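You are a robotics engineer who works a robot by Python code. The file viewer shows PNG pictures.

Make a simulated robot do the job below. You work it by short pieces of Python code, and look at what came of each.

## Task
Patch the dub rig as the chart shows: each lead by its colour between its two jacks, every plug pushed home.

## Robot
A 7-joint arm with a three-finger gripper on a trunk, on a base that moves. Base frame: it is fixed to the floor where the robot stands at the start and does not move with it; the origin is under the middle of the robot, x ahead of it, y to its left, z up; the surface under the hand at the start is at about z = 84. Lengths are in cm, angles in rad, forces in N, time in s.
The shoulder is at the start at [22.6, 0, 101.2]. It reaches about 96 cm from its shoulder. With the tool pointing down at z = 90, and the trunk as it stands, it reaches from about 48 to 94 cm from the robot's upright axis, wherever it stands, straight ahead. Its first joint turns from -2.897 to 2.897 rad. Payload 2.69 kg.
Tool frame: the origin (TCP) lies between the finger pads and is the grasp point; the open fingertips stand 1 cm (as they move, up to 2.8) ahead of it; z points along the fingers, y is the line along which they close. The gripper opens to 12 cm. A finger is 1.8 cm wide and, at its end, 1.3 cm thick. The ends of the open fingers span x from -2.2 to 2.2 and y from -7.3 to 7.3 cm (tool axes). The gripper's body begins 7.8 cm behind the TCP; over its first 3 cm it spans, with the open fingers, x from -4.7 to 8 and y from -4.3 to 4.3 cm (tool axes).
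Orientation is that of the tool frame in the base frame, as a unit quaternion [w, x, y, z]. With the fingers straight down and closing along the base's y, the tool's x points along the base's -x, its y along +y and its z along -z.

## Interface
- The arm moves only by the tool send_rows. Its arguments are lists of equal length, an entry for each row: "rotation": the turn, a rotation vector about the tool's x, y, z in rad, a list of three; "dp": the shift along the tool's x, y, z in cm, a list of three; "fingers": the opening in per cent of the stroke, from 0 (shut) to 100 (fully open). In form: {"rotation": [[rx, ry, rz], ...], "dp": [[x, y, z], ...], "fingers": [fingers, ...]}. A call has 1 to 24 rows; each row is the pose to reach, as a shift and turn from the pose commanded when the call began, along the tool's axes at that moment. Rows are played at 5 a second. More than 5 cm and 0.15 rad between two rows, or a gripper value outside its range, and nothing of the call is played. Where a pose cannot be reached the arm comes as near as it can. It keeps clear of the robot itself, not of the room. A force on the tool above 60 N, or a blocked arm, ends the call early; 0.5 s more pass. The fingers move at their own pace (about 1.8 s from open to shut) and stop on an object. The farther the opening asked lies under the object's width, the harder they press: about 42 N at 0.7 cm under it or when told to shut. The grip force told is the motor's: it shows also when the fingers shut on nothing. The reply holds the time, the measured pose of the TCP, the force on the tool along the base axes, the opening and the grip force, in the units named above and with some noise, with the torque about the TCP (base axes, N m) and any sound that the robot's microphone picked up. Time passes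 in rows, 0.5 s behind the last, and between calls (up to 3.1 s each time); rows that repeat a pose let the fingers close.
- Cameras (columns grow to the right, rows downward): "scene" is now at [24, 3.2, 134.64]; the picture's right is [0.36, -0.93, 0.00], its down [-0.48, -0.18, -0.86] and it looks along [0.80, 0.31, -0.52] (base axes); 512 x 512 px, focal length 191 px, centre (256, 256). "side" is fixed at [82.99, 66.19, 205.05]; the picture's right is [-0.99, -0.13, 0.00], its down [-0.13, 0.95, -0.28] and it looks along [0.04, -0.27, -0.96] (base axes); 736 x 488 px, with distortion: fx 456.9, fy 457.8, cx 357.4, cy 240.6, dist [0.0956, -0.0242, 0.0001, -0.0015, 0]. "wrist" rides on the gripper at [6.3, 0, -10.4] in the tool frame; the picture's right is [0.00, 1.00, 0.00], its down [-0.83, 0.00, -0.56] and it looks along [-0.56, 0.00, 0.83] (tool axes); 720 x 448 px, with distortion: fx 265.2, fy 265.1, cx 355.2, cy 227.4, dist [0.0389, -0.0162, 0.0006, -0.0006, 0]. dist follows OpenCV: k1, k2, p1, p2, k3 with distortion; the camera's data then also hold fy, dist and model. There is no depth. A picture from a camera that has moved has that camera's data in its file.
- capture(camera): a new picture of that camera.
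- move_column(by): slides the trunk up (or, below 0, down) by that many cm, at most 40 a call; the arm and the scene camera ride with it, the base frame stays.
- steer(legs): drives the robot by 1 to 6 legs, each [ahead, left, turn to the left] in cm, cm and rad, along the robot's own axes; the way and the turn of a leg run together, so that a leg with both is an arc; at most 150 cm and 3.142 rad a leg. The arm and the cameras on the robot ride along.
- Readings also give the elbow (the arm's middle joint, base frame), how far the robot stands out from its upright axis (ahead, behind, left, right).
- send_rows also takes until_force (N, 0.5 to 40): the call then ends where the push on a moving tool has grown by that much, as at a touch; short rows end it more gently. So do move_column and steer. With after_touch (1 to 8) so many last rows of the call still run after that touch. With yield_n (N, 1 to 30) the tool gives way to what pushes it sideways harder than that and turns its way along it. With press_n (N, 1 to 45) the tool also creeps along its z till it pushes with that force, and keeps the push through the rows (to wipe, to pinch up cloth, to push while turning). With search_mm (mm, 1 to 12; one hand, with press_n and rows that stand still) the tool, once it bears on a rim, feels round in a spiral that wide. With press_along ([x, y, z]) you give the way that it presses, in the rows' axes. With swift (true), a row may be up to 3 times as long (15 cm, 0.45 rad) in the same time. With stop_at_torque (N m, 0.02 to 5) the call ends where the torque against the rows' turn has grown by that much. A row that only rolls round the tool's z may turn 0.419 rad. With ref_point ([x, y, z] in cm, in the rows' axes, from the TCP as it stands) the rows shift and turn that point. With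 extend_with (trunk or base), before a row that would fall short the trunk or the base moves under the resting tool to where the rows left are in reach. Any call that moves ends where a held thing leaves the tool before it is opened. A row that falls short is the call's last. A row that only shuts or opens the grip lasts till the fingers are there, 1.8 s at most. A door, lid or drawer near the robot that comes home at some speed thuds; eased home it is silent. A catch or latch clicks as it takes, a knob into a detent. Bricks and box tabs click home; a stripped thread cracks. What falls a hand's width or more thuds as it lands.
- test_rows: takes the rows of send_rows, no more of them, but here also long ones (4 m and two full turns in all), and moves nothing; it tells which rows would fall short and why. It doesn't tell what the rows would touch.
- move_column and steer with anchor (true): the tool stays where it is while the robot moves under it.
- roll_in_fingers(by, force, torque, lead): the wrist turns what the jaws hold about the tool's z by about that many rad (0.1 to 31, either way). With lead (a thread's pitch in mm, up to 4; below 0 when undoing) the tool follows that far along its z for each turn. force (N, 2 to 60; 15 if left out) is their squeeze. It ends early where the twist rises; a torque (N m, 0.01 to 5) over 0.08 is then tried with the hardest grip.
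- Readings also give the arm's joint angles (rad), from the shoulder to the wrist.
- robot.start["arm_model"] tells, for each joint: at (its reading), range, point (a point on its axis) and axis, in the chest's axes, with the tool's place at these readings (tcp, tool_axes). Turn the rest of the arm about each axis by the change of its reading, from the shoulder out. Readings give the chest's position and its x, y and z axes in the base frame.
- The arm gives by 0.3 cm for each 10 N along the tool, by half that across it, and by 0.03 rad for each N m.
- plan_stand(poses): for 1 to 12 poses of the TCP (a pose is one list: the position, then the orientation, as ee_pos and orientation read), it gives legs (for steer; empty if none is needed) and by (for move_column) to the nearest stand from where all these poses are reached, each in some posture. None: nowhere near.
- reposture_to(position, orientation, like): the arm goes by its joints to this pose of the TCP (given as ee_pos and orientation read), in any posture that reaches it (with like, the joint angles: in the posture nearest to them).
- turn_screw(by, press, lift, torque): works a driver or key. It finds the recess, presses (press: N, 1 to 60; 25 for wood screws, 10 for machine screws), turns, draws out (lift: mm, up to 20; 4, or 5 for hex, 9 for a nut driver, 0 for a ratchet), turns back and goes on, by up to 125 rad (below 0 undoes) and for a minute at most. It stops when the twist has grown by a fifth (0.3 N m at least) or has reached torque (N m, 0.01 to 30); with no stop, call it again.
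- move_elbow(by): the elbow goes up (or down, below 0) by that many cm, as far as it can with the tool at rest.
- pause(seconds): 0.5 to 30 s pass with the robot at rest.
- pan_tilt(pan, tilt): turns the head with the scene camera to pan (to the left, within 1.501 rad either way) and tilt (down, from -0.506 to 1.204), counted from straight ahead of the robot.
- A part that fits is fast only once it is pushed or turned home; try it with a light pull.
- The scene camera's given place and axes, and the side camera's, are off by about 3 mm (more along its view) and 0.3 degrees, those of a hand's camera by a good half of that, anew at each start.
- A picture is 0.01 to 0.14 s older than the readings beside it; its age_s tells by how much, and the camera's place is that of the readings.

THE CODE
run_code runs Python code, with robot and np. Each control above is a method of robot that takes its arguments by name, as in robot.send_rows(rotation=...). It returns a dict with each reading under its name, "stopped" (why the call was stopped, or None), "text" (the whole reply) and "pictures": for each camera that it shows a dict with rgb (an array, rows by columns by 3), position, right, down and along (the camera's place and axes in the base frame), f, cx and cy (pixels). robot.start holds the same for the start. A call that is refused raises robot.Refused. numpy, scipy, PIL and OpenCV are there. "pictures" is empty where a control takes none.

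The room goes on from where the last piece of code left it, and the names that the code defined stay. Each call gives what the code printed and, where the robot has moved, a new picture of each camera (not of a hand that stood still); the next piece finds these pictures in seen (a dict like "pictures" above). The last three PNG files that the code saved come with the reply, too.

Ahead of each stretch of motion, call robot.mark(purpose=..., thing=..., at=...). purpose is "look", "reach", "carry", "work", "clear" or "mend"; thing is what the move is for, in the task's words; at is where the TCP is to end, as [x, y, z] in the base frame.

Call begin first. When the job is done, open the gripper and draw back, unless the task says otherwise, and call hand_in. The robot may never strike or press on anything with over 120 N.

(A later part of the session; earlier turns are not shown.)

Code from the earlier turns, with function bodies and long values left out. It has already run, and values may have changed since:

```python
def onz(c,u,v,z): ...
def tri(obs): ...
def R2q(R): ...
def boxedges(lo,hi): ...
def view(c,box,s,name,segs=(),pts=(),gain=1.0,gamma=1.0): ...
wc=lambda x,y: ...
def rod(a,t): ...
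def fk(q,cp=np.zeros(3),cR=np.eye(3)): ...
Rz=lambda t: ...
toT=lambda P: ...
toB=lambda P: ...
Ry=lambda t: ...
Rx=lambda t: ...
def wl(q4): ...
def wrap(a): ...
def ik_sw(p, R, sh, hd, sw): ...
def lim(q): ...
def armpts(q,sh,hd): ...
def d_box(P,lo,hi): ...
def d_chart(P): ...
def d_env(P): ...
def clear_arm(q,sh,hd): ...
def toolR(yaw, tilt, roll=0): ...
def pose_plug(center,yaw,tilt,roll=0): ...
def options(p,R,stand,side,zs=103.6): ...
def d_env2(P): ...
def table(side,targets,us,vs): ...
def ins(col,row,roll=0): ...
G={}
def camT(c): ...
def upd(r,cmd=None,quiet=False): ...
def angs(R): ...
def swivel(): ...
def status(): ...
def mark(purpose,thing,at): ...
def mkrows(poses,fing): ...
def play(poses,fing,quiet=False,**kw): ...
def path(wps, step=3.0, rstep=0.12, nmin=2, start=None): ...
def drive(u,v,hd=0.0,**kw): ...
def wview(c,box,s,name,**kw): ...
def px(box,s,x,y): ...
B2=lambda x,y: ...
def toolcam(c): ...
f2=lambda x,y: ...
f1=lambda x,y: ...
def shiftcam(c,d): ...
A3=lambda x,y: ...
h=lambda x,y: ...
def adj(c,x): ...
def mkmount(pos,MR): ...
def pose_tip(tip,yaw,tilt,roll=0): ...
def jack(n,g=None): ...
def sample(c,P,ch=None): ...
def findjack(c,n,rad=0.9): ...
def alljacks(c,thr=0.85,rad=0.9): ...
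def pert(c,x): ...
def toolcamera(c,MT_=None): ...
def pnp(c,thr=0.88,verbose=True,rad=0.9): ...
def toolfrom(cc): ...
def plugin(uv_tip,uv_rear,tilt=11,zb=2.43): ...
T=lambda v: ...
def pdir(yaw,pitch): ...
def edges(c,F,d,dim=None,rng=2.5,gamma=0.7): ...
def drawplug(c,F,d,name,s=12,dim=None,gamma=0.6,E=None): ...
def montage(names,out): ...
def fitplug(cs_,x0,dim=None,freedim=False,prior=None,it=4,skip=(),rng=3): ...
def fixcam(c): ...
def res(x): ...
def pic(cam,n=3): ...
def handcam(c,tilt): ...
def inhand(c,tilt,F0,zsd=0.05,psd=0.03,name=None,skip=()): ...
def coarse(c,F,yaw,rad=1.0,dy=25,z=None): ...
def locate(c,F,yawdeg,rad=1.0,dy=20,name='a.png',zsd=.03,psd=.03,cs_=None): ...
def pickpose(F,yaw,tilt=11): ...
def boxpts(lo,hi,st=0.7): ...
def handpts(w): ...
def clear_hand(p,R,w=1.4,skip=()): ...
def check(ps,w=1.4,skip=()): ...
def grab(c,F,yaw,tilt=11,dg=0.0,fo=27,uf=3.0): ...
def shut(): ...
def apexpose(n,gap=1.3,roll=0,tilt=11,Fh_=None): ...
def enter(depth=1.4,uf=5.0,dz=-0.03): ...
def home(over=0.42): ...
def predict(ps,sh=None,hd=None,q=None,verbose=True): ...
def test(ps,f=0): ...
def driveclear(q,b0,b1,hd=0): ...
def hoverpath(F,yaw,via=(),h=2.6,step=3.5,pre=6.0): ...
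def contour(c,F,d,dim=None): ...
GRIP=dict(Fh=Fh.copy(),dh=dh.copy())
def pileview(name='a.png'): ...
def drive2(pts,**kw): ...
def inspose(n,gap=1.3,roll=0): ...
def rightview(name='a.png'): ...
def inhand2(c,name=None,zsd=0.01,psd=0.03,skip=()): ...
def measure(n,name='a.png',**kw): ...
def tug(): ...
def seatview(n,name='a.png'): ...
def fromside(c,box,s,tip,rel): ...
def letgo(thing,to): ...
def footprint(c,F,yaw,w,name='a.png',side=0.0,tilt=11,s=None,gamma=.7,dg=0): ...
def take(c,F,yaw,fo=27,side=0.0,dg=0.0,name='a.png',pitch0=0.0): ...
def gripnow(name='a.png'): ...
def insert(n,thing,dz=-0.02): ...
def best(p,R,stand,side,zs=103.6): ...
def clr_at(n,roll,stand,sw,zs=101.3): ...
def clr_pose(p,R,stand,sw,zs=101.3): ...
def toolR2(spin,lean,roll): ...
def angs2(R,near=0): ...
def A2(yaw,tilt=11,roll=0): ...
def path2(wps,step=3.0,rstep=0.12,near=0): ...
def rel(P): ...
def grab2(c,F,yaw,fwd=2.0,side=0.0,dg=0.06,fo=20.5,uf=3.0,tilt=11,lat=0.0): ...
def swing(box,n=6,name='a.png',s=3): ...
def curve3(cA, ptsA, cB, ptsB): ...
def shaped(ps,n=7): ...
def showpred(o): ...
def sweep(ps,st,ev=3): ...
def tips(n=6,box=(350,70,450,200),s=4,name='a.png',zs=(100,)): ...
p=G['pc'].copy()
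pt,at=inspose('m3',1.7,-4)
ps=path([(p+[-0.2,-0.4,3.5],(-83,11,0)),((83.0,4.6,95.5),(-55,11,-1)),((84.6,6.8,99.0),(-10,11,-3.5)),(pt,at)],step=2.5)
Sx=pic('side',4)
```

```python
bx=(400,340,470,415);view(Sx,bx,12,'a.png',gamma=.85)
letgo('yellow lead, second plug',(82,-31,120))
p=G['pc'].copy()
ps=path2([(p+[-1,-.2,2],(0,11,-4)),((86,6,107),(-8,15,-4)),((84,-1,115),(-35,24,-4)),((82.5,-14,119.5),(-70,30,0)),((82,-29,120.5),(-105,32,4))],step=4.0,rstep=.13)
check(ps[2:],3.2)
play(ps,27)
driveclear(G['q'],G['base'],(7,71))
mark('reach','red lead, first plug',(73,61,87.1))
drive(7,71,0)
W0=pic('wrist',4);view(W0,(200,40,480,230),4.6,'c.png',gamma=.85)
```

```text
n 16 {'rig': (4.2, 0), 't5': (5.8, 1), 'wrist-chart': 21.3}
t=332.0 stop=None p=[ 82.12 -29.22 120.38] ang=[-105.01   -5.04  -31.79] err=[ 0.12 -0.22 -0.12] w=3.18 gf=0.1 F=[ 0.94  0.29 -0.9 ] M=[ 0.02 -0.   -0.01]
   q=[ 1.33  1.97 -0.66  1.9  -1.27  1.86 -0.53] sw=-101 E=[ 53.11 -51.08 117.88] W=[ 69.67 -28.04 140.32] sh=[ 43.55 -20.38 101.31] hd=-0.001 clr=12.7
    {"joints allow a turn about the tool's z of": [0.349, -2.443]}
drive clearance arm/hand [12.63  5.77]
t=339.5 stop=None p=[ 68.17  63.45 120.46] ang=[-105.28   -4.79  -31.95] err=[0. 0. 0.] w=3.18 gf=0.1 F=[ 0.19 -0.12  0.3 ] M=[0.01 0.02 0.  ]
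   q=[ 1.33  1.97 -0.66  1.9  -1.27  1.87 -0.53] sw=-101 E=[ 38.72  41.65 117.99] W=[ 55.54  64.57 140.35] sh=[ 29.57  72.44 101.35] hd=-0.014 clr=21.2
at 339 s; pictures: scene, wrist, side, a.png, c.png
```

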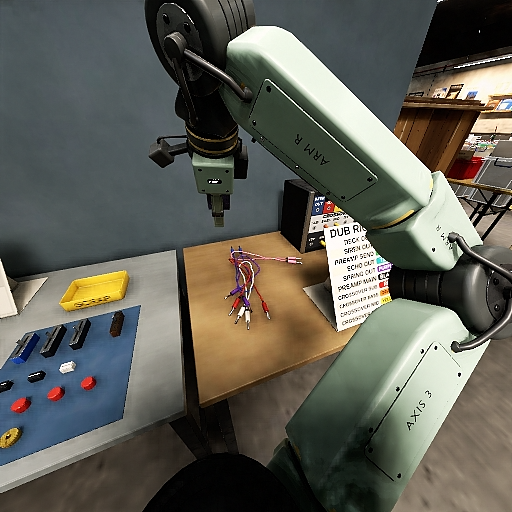

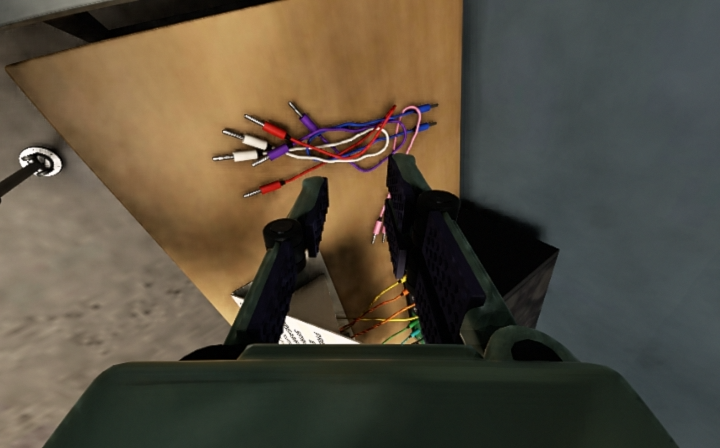

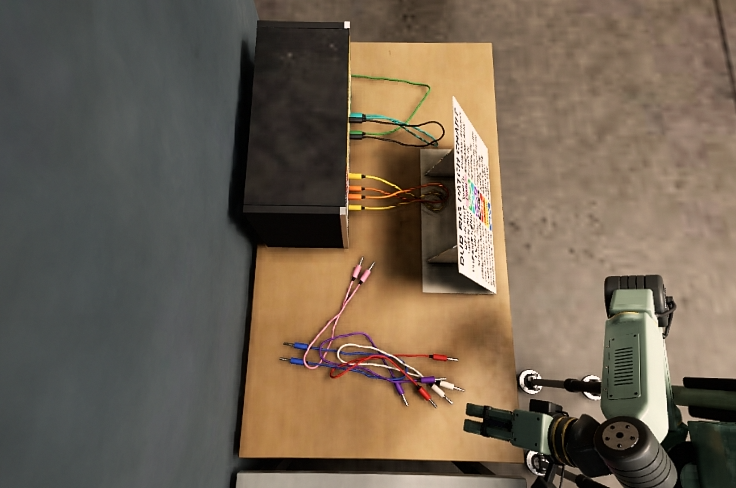

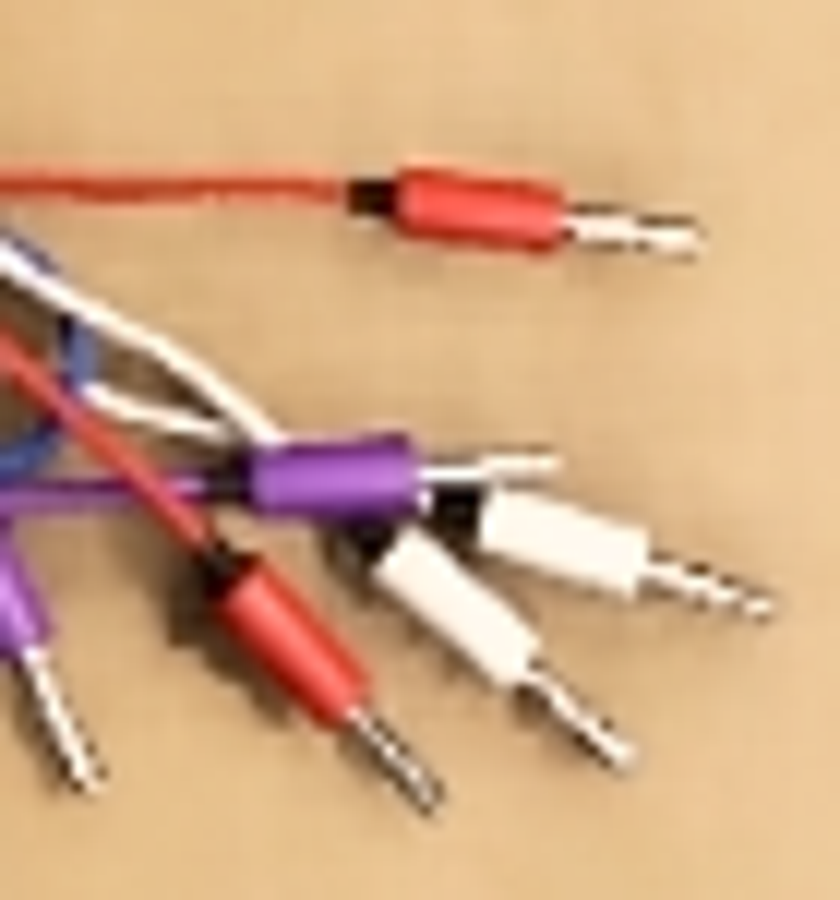

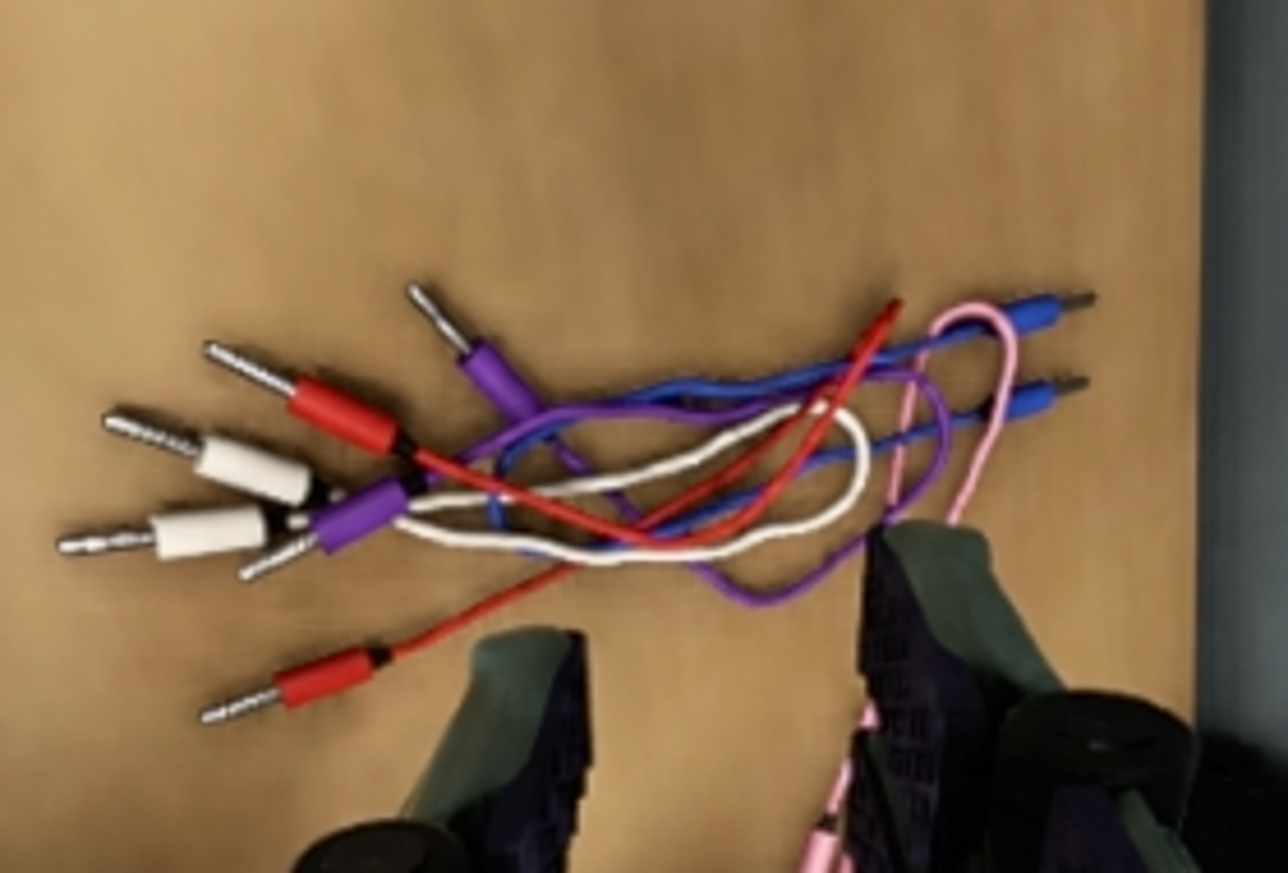

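```python
bw=(200,40,480,230)
def tr2(a,b): return tri([(Sx,*px(bx,12,*a)),(W0,*px(bw,4.6,*b))])
print('R1 tip',tr2((435,805),(205,345)),'F',tr2((350,710),(292,390)),'rel',tr2((208,548),(415,452)))
print('R2 tip',tr2((703,243),(200,718)),'F',tr2((565,222),(278,692)),'rel',tr2((350,195),(392,652)))
print('red arch',tri([(Sx,*px((265,240,485,425),5.5,640,640)),(W0,*px(bw,4.6,660,545))]))
FR2,yR2=fromside(Sx,bx,12,(703,243),(350,195));print(FR2,yR2)
```

```text
R1 tip (array([70.93, 63.51, 83.79]), [0.3, 0.3]) F (array([72.77, 61.63, 85.05]), [0.25, 0.25]) rel (array([75.72, 58.57, 86.05]), [0.26, 0.26])
R2 tip (array([64.97, 52.24, 84.17]), [0.26, 0.26]) F (array([67.87, 51.92, 84.23]), [0.28, 0.28]) rel (array([72.41, 51.51, 84.38]), [0.3, 0.3])
red arch (array([84.39, 51.62, 85.67]), [0.01, 0.01])
[68.09 52.09 84.66] 173.84866121539827
at 339 s; pictures: none, as the robot has not moved
```

```python
yR2=yR2-360 if yR2>0 else yR2
pg,_=pickpose(FR2,yR2)
ps=path2([((71,56,107),(-145,8,3)),(pg+[0.5,0,8.6],A2(yR2)),(pg+[0,0,2.6],A2(yR2))],step=3.5,rstep=.13,near=-100)
check(ps,2.6);o=predict(ps);test(ps,27)
mark('reach','red lead, first plug',pg)
play(ps,27)
Wh=pic('wrist',4)
G['colour']=False
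F,y=locate(Wh,FR2,yR2,rad=.7,psd=.1,zsd=.005)
G['colour']=True
footprint(Wh,F,y,3.2,'b.png')
```

```text
n 16 {'wrist-chart': 17.1}
pred q_end [ 1.31  1.79 -1.46  1.73 -1.23  1.8   0.55] sw [-101, -99, -96, -93, -90, -87, -84, -84] -84 min clr 8.0 min lim 0.09
every row is in reach
t=343.0 stop=None p=[71.18 51.75 89.56] ang=[174.11  11.02  -0.03] err=[ 0.   -0.01 -0.17] w=3.18 gf=0.1 F=[-0.47 -0.55 -0.6 ] M=[ 0.02 -0.    0.01]
   q=[ 1.32  1.85 -1.51  1.74 -1.19  1.75  0.54] sw=-80 E=[ 41.19  39.69 111.2 ] W=[ 75.47  51.12 112.67] sh=[ 29.68  72.49 101.17] hd=-0.014 clr=8.2
    {"joints allow a turn about the tool's z of": [1.571, -3.491]}
plug F [67.84 51.97 84.66] yaw,pitch [-185.98   -0.32] rms 0.22
at 343 s; pictures: scene, wrist, side, a.png, b.png
```

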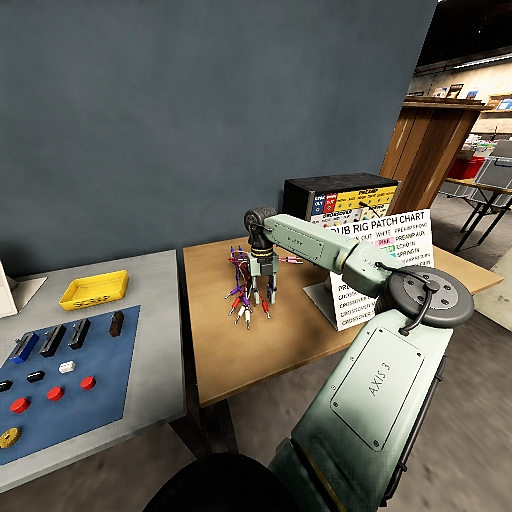

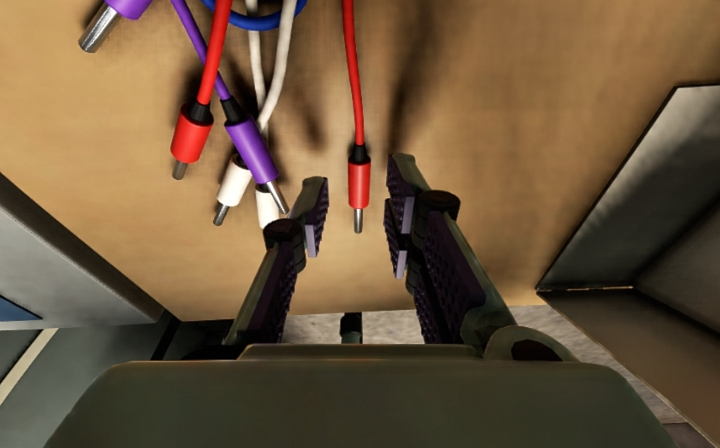

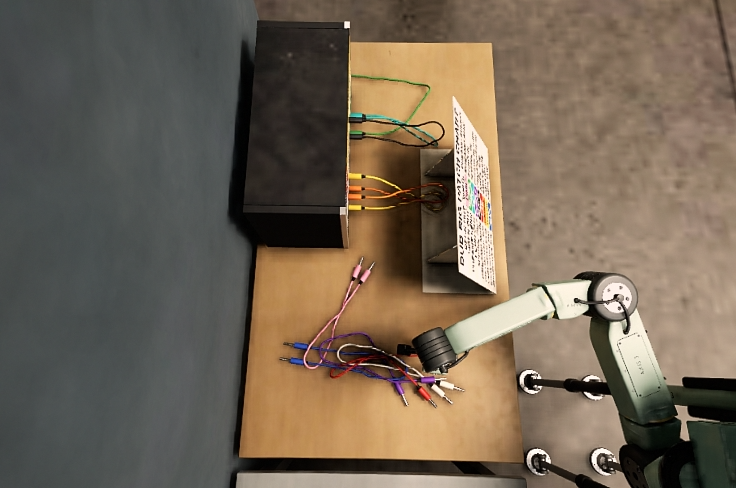

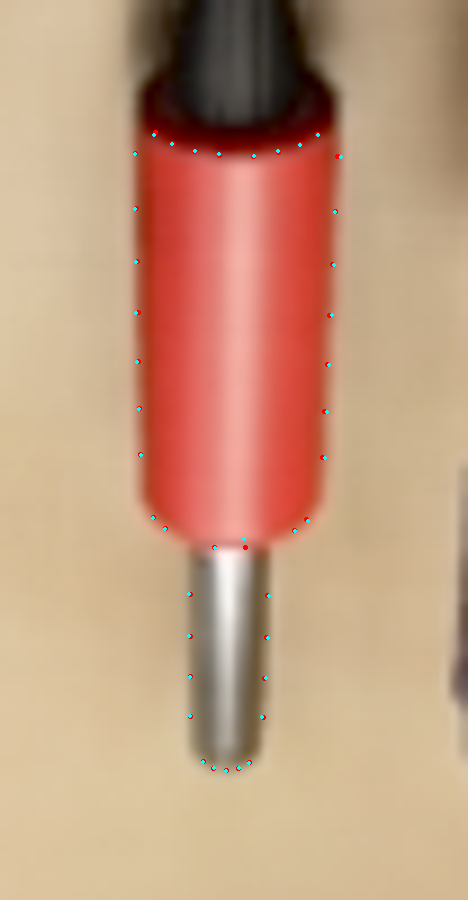

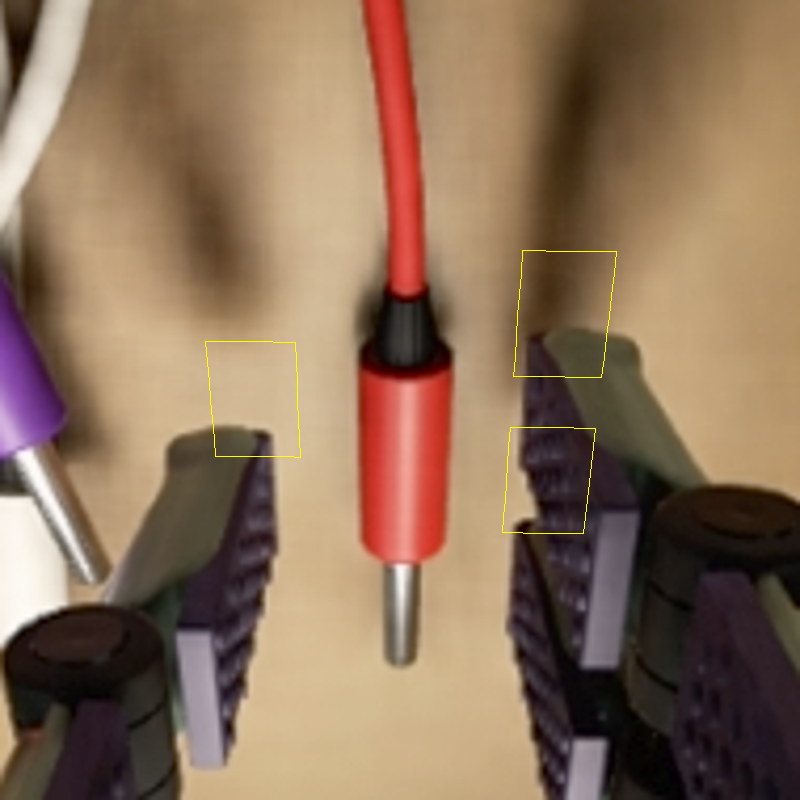

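```python
G['colour']=False
ok=take(Wh,F,y,fo=27,dg=0.06)
G['colour']=True
print(ok,GRIP)
if ok:
    ps=path2([((68,51,89.5),(-183,-10,0)),((59,48,94),(-160,-6,3)),((58,46.5,105),(-110,15,5)),((60,47,118),(-65,40,4)),((63,48,131),(-35,60,3))],step=3.2,rstep=.14,near=-180)
    check(ps);o=predict(ps);test(ps,0);print(len(ps))
```

```text
delta [-0.06 -0.13 -2.46]
touch [71.08 51.73 87.14] [-0.53 -0.24  1.5 ]
t=347.0 stop=None p=[71.08 51.58 87.16] ang=[173.64  11.14   0.04] err=[-0.01 -0.15  0.15] w=1.45 gf=42.3 F=[0.16 0.48 1.7 ] M=[-0.01 -0.03  0.03]
   q=[ 1.32  1.82 -1.54  1.76 -1.22  1.72  0.55] sw=-80 E=[ 41.12  39.34 110.04] W=[ 75.4   50.9  110.22] sh=[ 29.67  72.49 101.17] hd=-0.014 clr=7.6
    {"joints allow a turn about the tool's z of": [1.92, -3.491]}
in hand: F [-2.56 -0.01  2.9 ] yaw,pitch [ 0.06 -0.87] dz -0.0 rms 0.17
True {'Fh': array([-2.56, -0.01,  2.9 ]), 'dh': array([-0.98,  0.  ,  0.21])}
n 25 {'wrist-chart': 15.4}
pred q_end [ 1.62  1.76 -0.38  1.82 -1.42  1.67 -2.17] sw [-80, -85, -94, -106, -118, -130, -139] -139 min clr 8.1 min lim 0.13
every row is in reach
every row is in reach
25
at 347 s; pictures: scene, wrist, side, a.png
```

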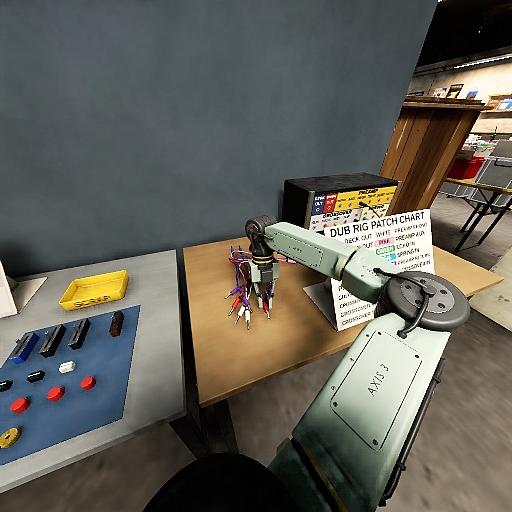

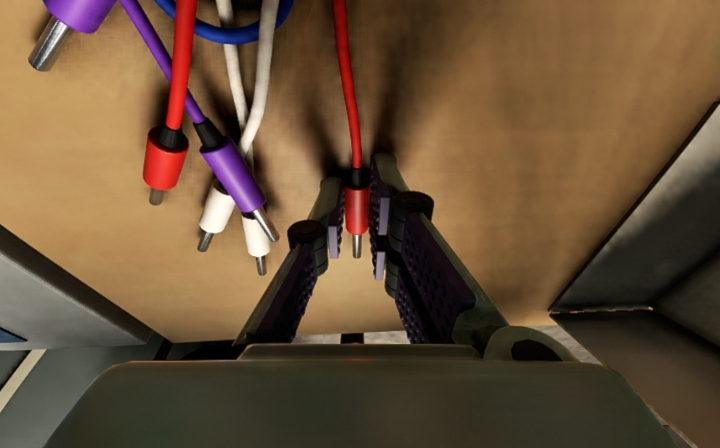

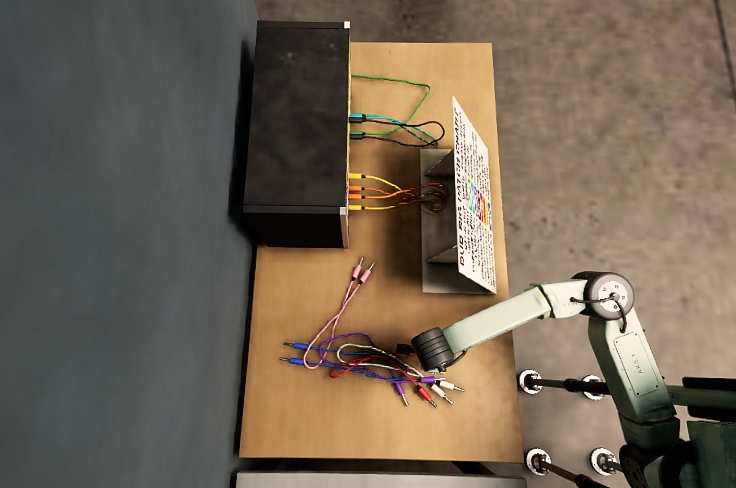

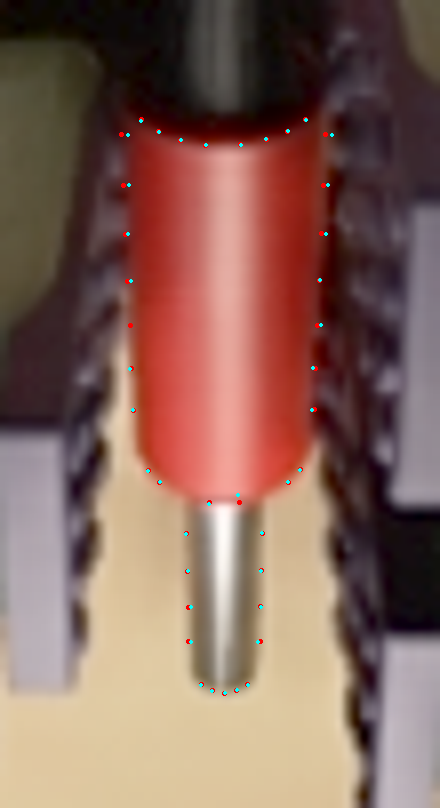

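```python
ps=path2([((68,51,89.5),(-183,-10,0)),((59,48,94),(-160,-6,3)),((58,46.5,105),(-110,15,5)),((60,47,118),(-65,40,4)),((62.5,48,129),(-39,57,3))],step=3.3,rstep=.142,near=-180)
print(len(ps))
mark('carry','red lead, first plug to AMPS SUB',inspose('b4',1.7,0)[0])
play(ps,0)
Sc=pic('scene',3);view(Sc,(170,150,350,370),4.5,'a.png',gamma=.9)
pileview('b.png')
```

```text
24
t=352.3 stop=None p=[ 62.32  47.93 129.01] ang=[-23.57  51.49 -29.41] err=[-0.18 -0.07  0.01] w=1.45 gf=42.0 F=[ 0.02  0.2  -0.5 ] M=[-0.04  0.01 -0.02]
   q=[ 1.74  1.79 -0.44  1.85 -1.32  1.6  -2.11] sw=-131 E=[ 25.07  38.26 111.9 ] W=[ 42.46  48.65 141.87] sh=[ 29.76  72.45 101.06] hd=-0.014 clr=20.9
    {"joints allow a turn about the tool's z of": [2.269, -0.873]}
at 352 s; pictures: scene, wrist, side, a.png, b.png
```

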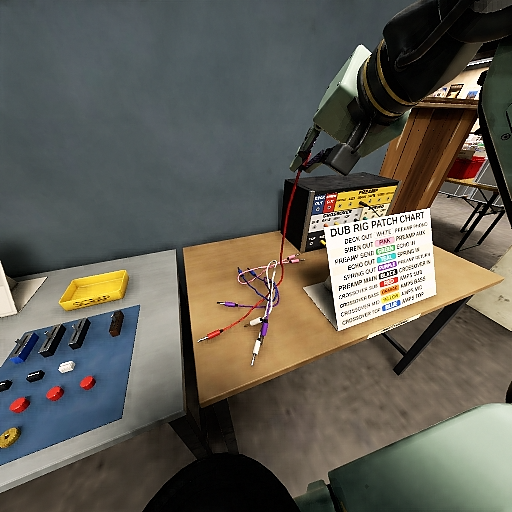

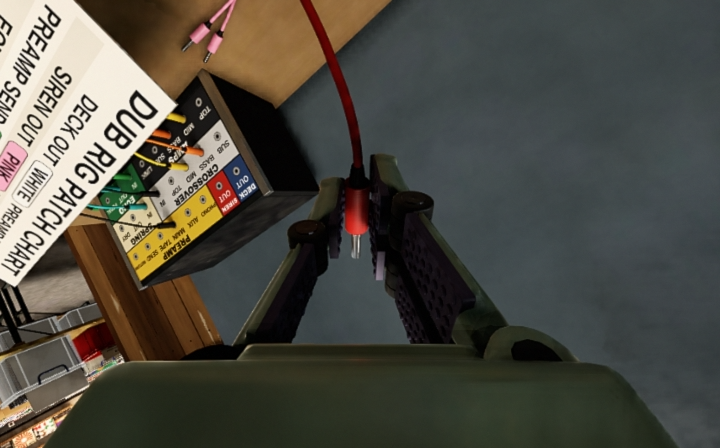

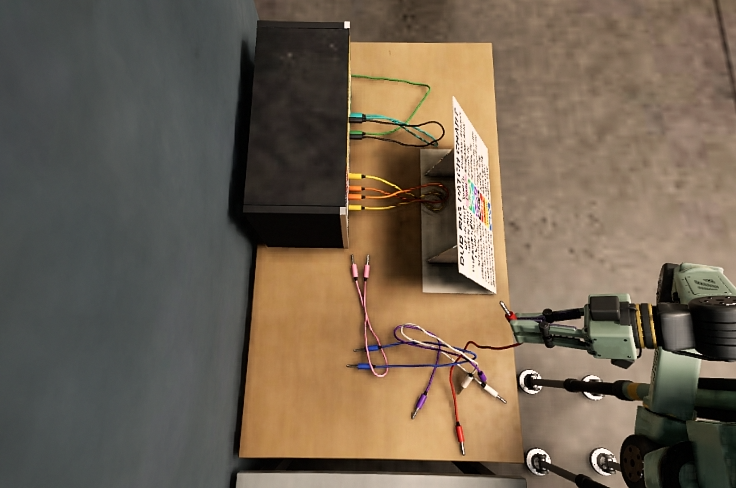

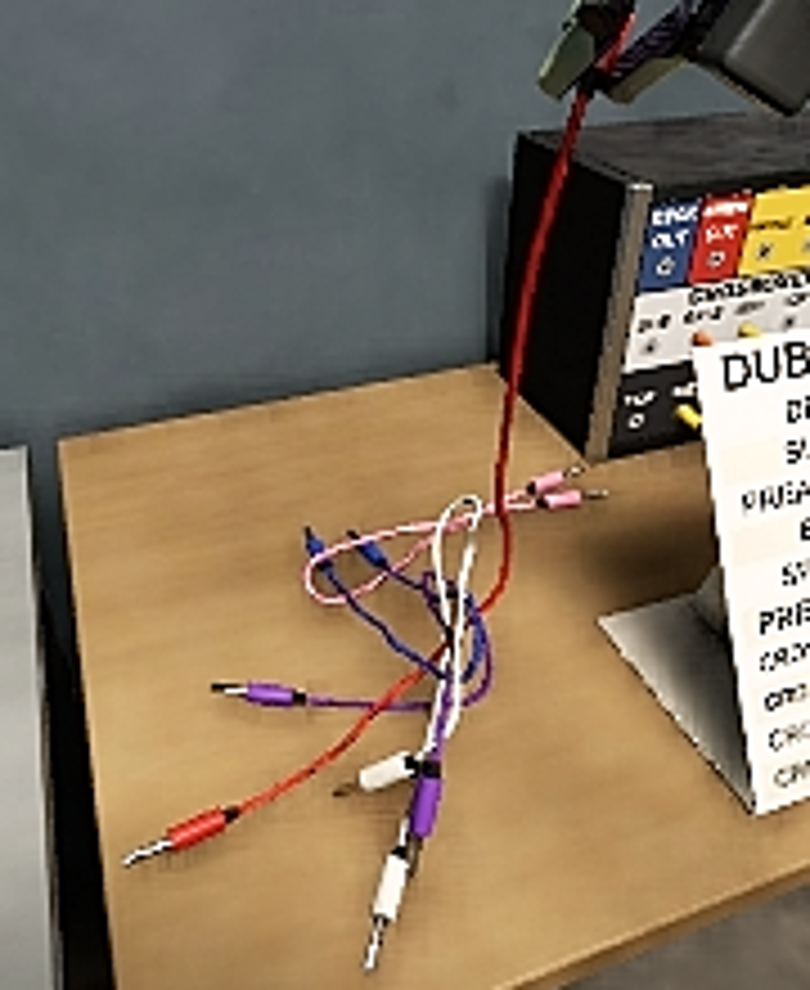

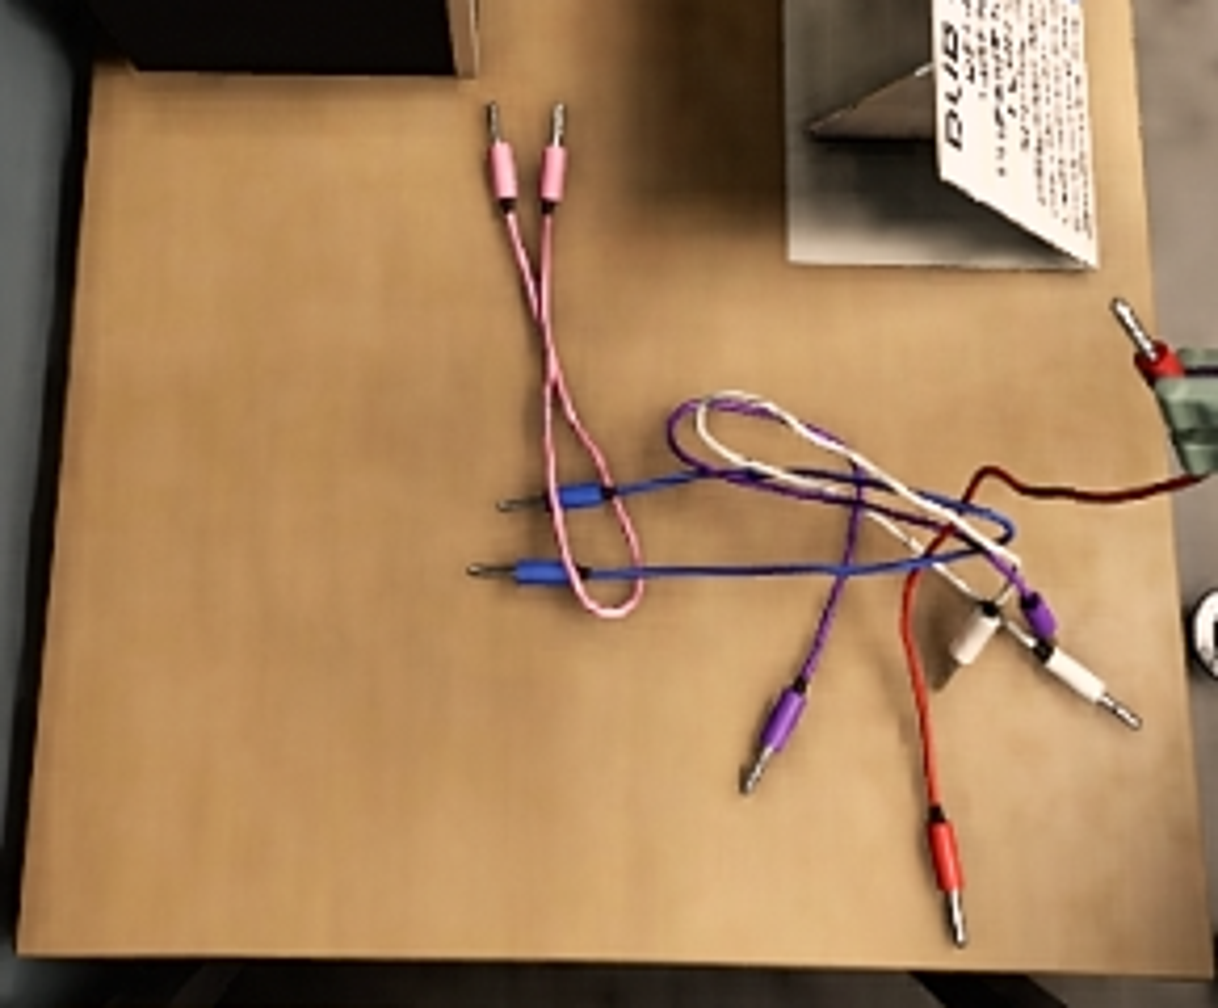

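```python
ps=path([((70,46.5,133),(-24,62,-20)),((79,45,141),(-26,78,-8)),((82,45,148),(-27,90,0))],step=2.6,rstep=.12)
o=predict(ps);test(ps,0)
play(ps,0)
Sc=pic('scene',3);view(Sc,(170,100,350,370),3.6,'a.png',gamma=.9)
pileview('b.png')
```

```text
pred q_end [ 1.36  2.14 -0.78  1.44 -2.11  1.18 -2.37] sw [-129, -120, -111, -105, -99, -96, -99] -99 min clr 20.9 min lim 0.02
every row is in reach
t=355.8 stop=None p=[ 81.75  44.71 148.13] ang=[-27.44  90.09   0.07] err=[-0.25 -0.29  0.13] w=1.45 gf=42.1 F=[ 0.32  0.16 -0.7 ] M=[-0.01  0.    0.01]
   q=[ 1.24  2.04 -0.67  1.44 -2.26  1.3  -2.47] sw=-112 E=[ 41.51  43.84 119.95] W=[ 60.8   55.4  148.28] sh=[ 29.82  72.54 101.3 ] hd=-0.014 clr=21.0
    {"joints allow a turn about the tool's z of": [5.934, -0.175]}
at 357 s; pictures: scene, wrist, side, a.png, b.png
```

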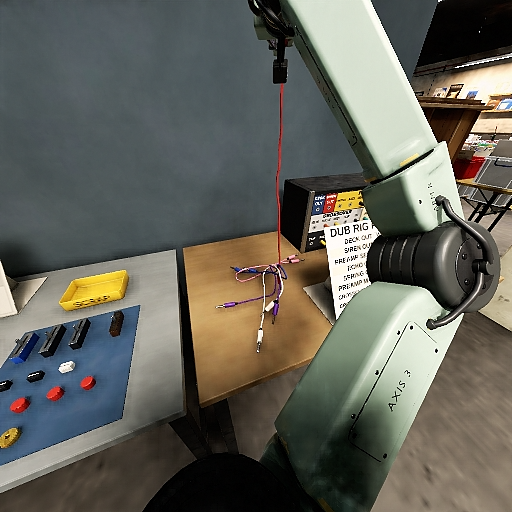

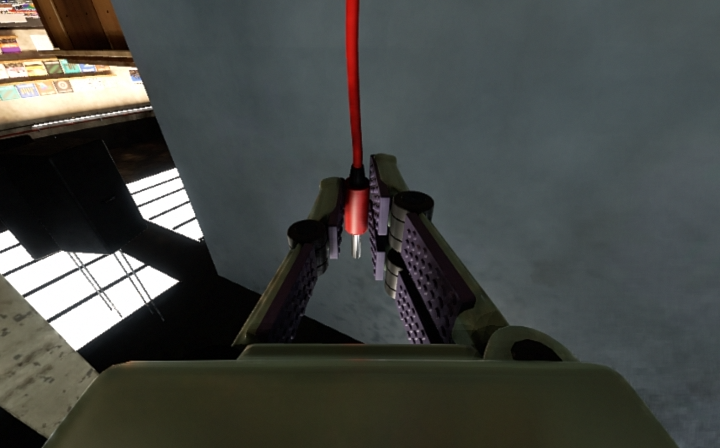

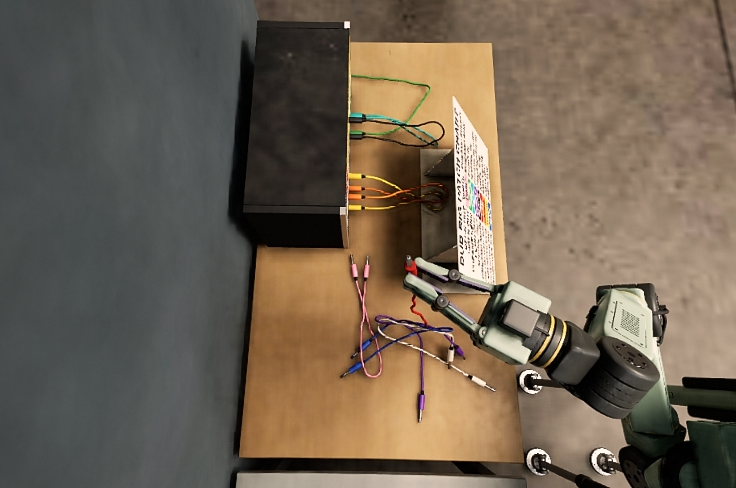

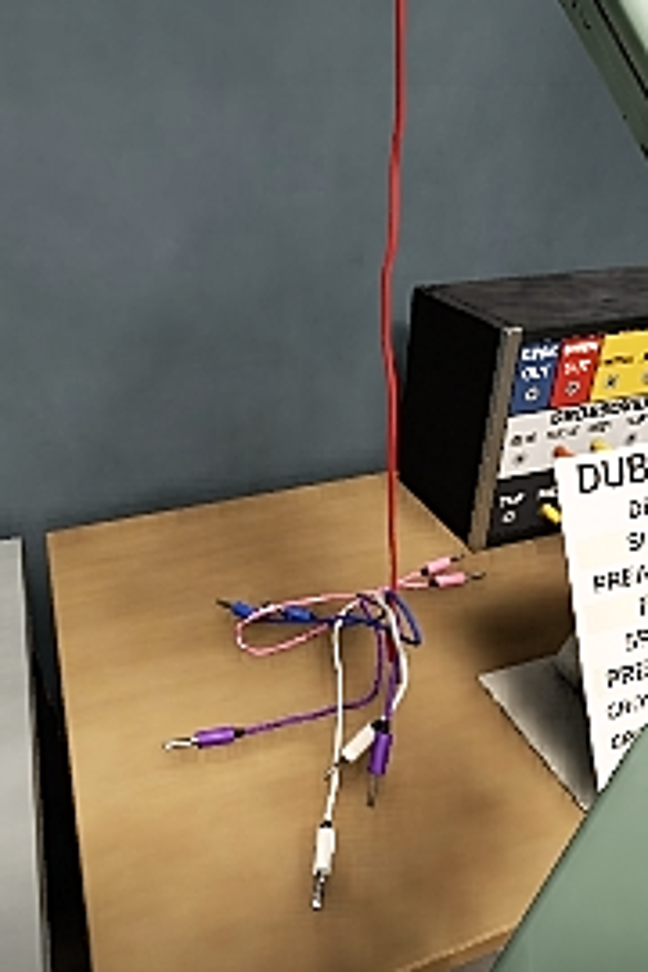

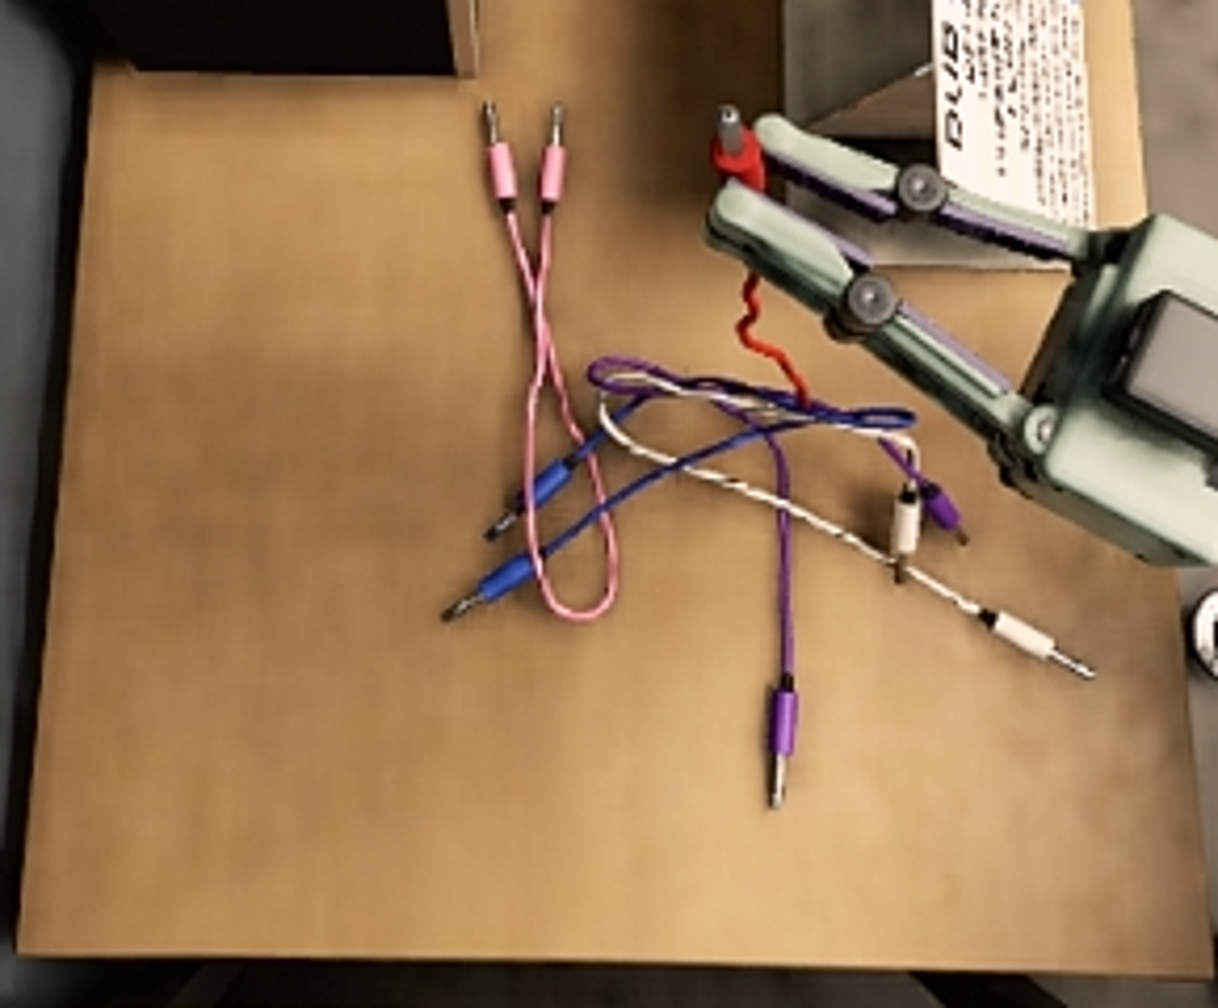

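```python
Sc=pic('scene',6);Sx=pic('side',5)
view(Sc,(245,245,305,325),12,'a.png',gamma=.8)
view(Sx,(370,295,470,370),11,'b.png',gamma=.75)
```

```text
at 357 s; pictures: a.png, b.png
```

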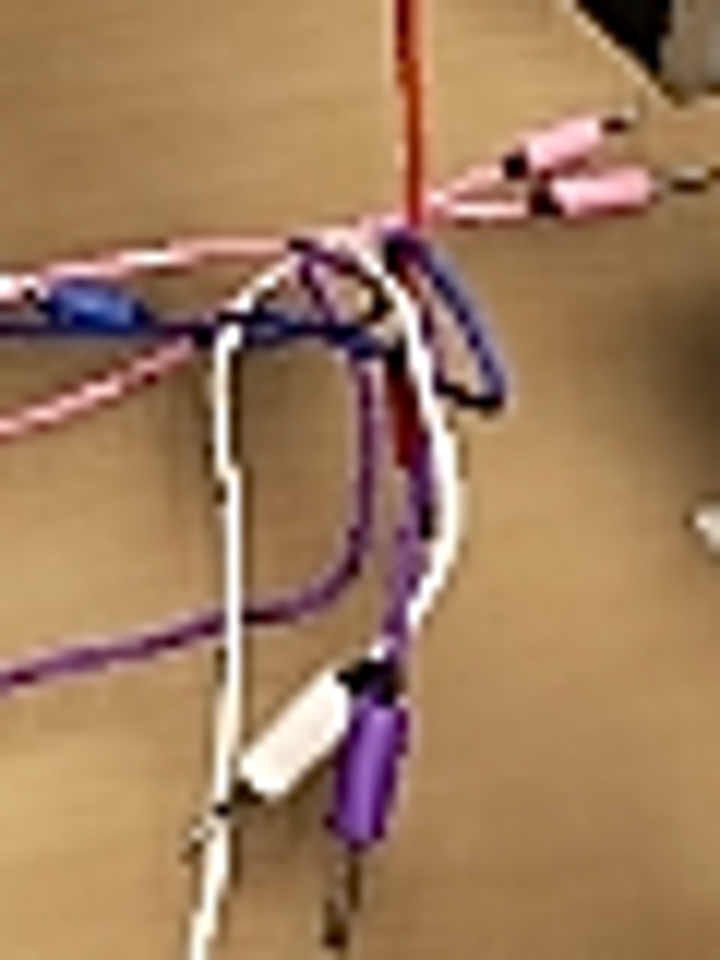

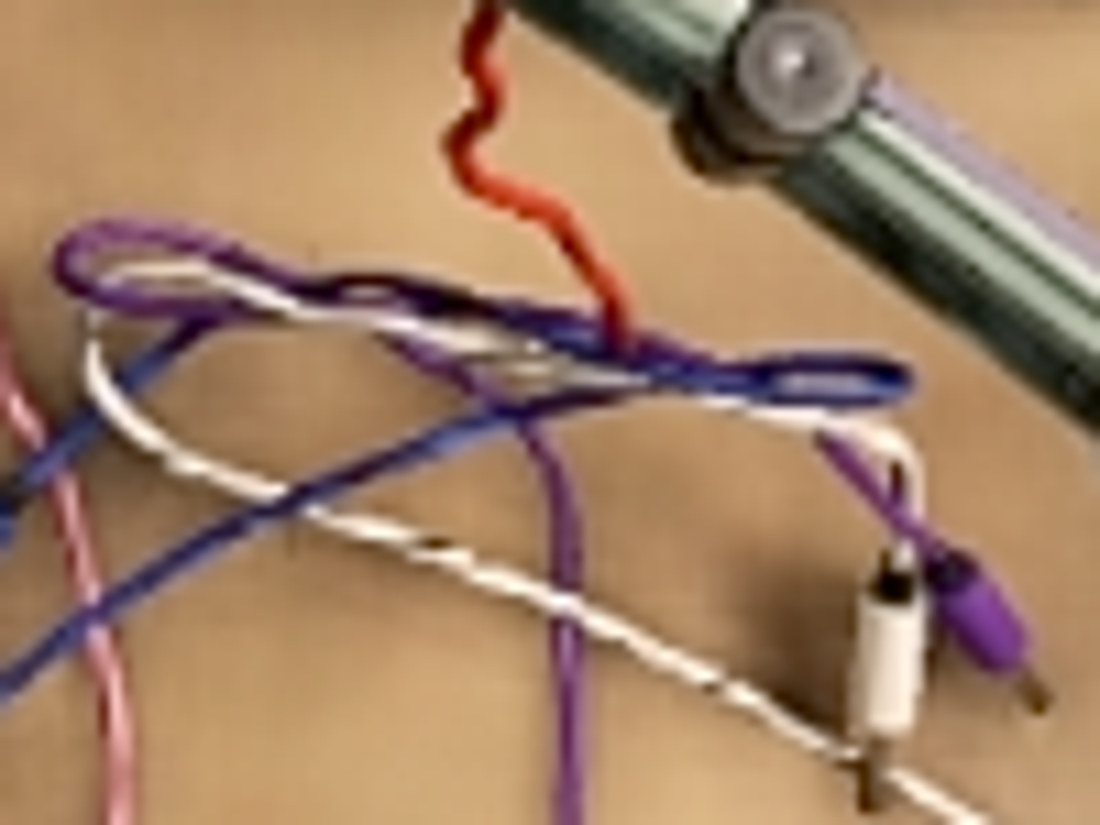

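```python
p,R=G['pc'].copy(),G['Rc'].copy()
mark('mend','red lead, shake the other leads off its far plug',p+[2,-7,0])
dz=[-2,-6,-2,-7,-2,-7,-2,-6,-1,-4,0,0]
ps=[(p+[2*min(1,(i+1)/10),-7*min(1,(i+1)/10),z],R) for i,z in enumerate(dz)]
play(ps,0,swift=True)
Sc=pic('scene',3);view(Sc,(200,200,340,370),5.5,'a.png',gamma=.9)
pileview('b.png')
```

```text
t=359.6 stop=None p=[ 83.54  37.72 148.09] ang=[-27.51  90.24  -0.04] err=[-0.46 -0.28  0.09] w=1.45 gf=41.8 F=[-0.58  0.17 -0.6 ] M=[ 0.05  0.04 -0.02]
   q=[ 1.23  2.   -0.69  1.27 -2.24  1.18 -2.61] sw=-119 E=[ 42.08  43.3  118.78] W=[ 62.7   48.38 148.06] sh=[ 29.8   72.46 101.25] hd=-0.014 clr=20.9
    {"joints allow a turn about the tool's z of": [5.934, -0.349]}
at 360 s; pictures: scene, wrist, side, a.png, b.png
```

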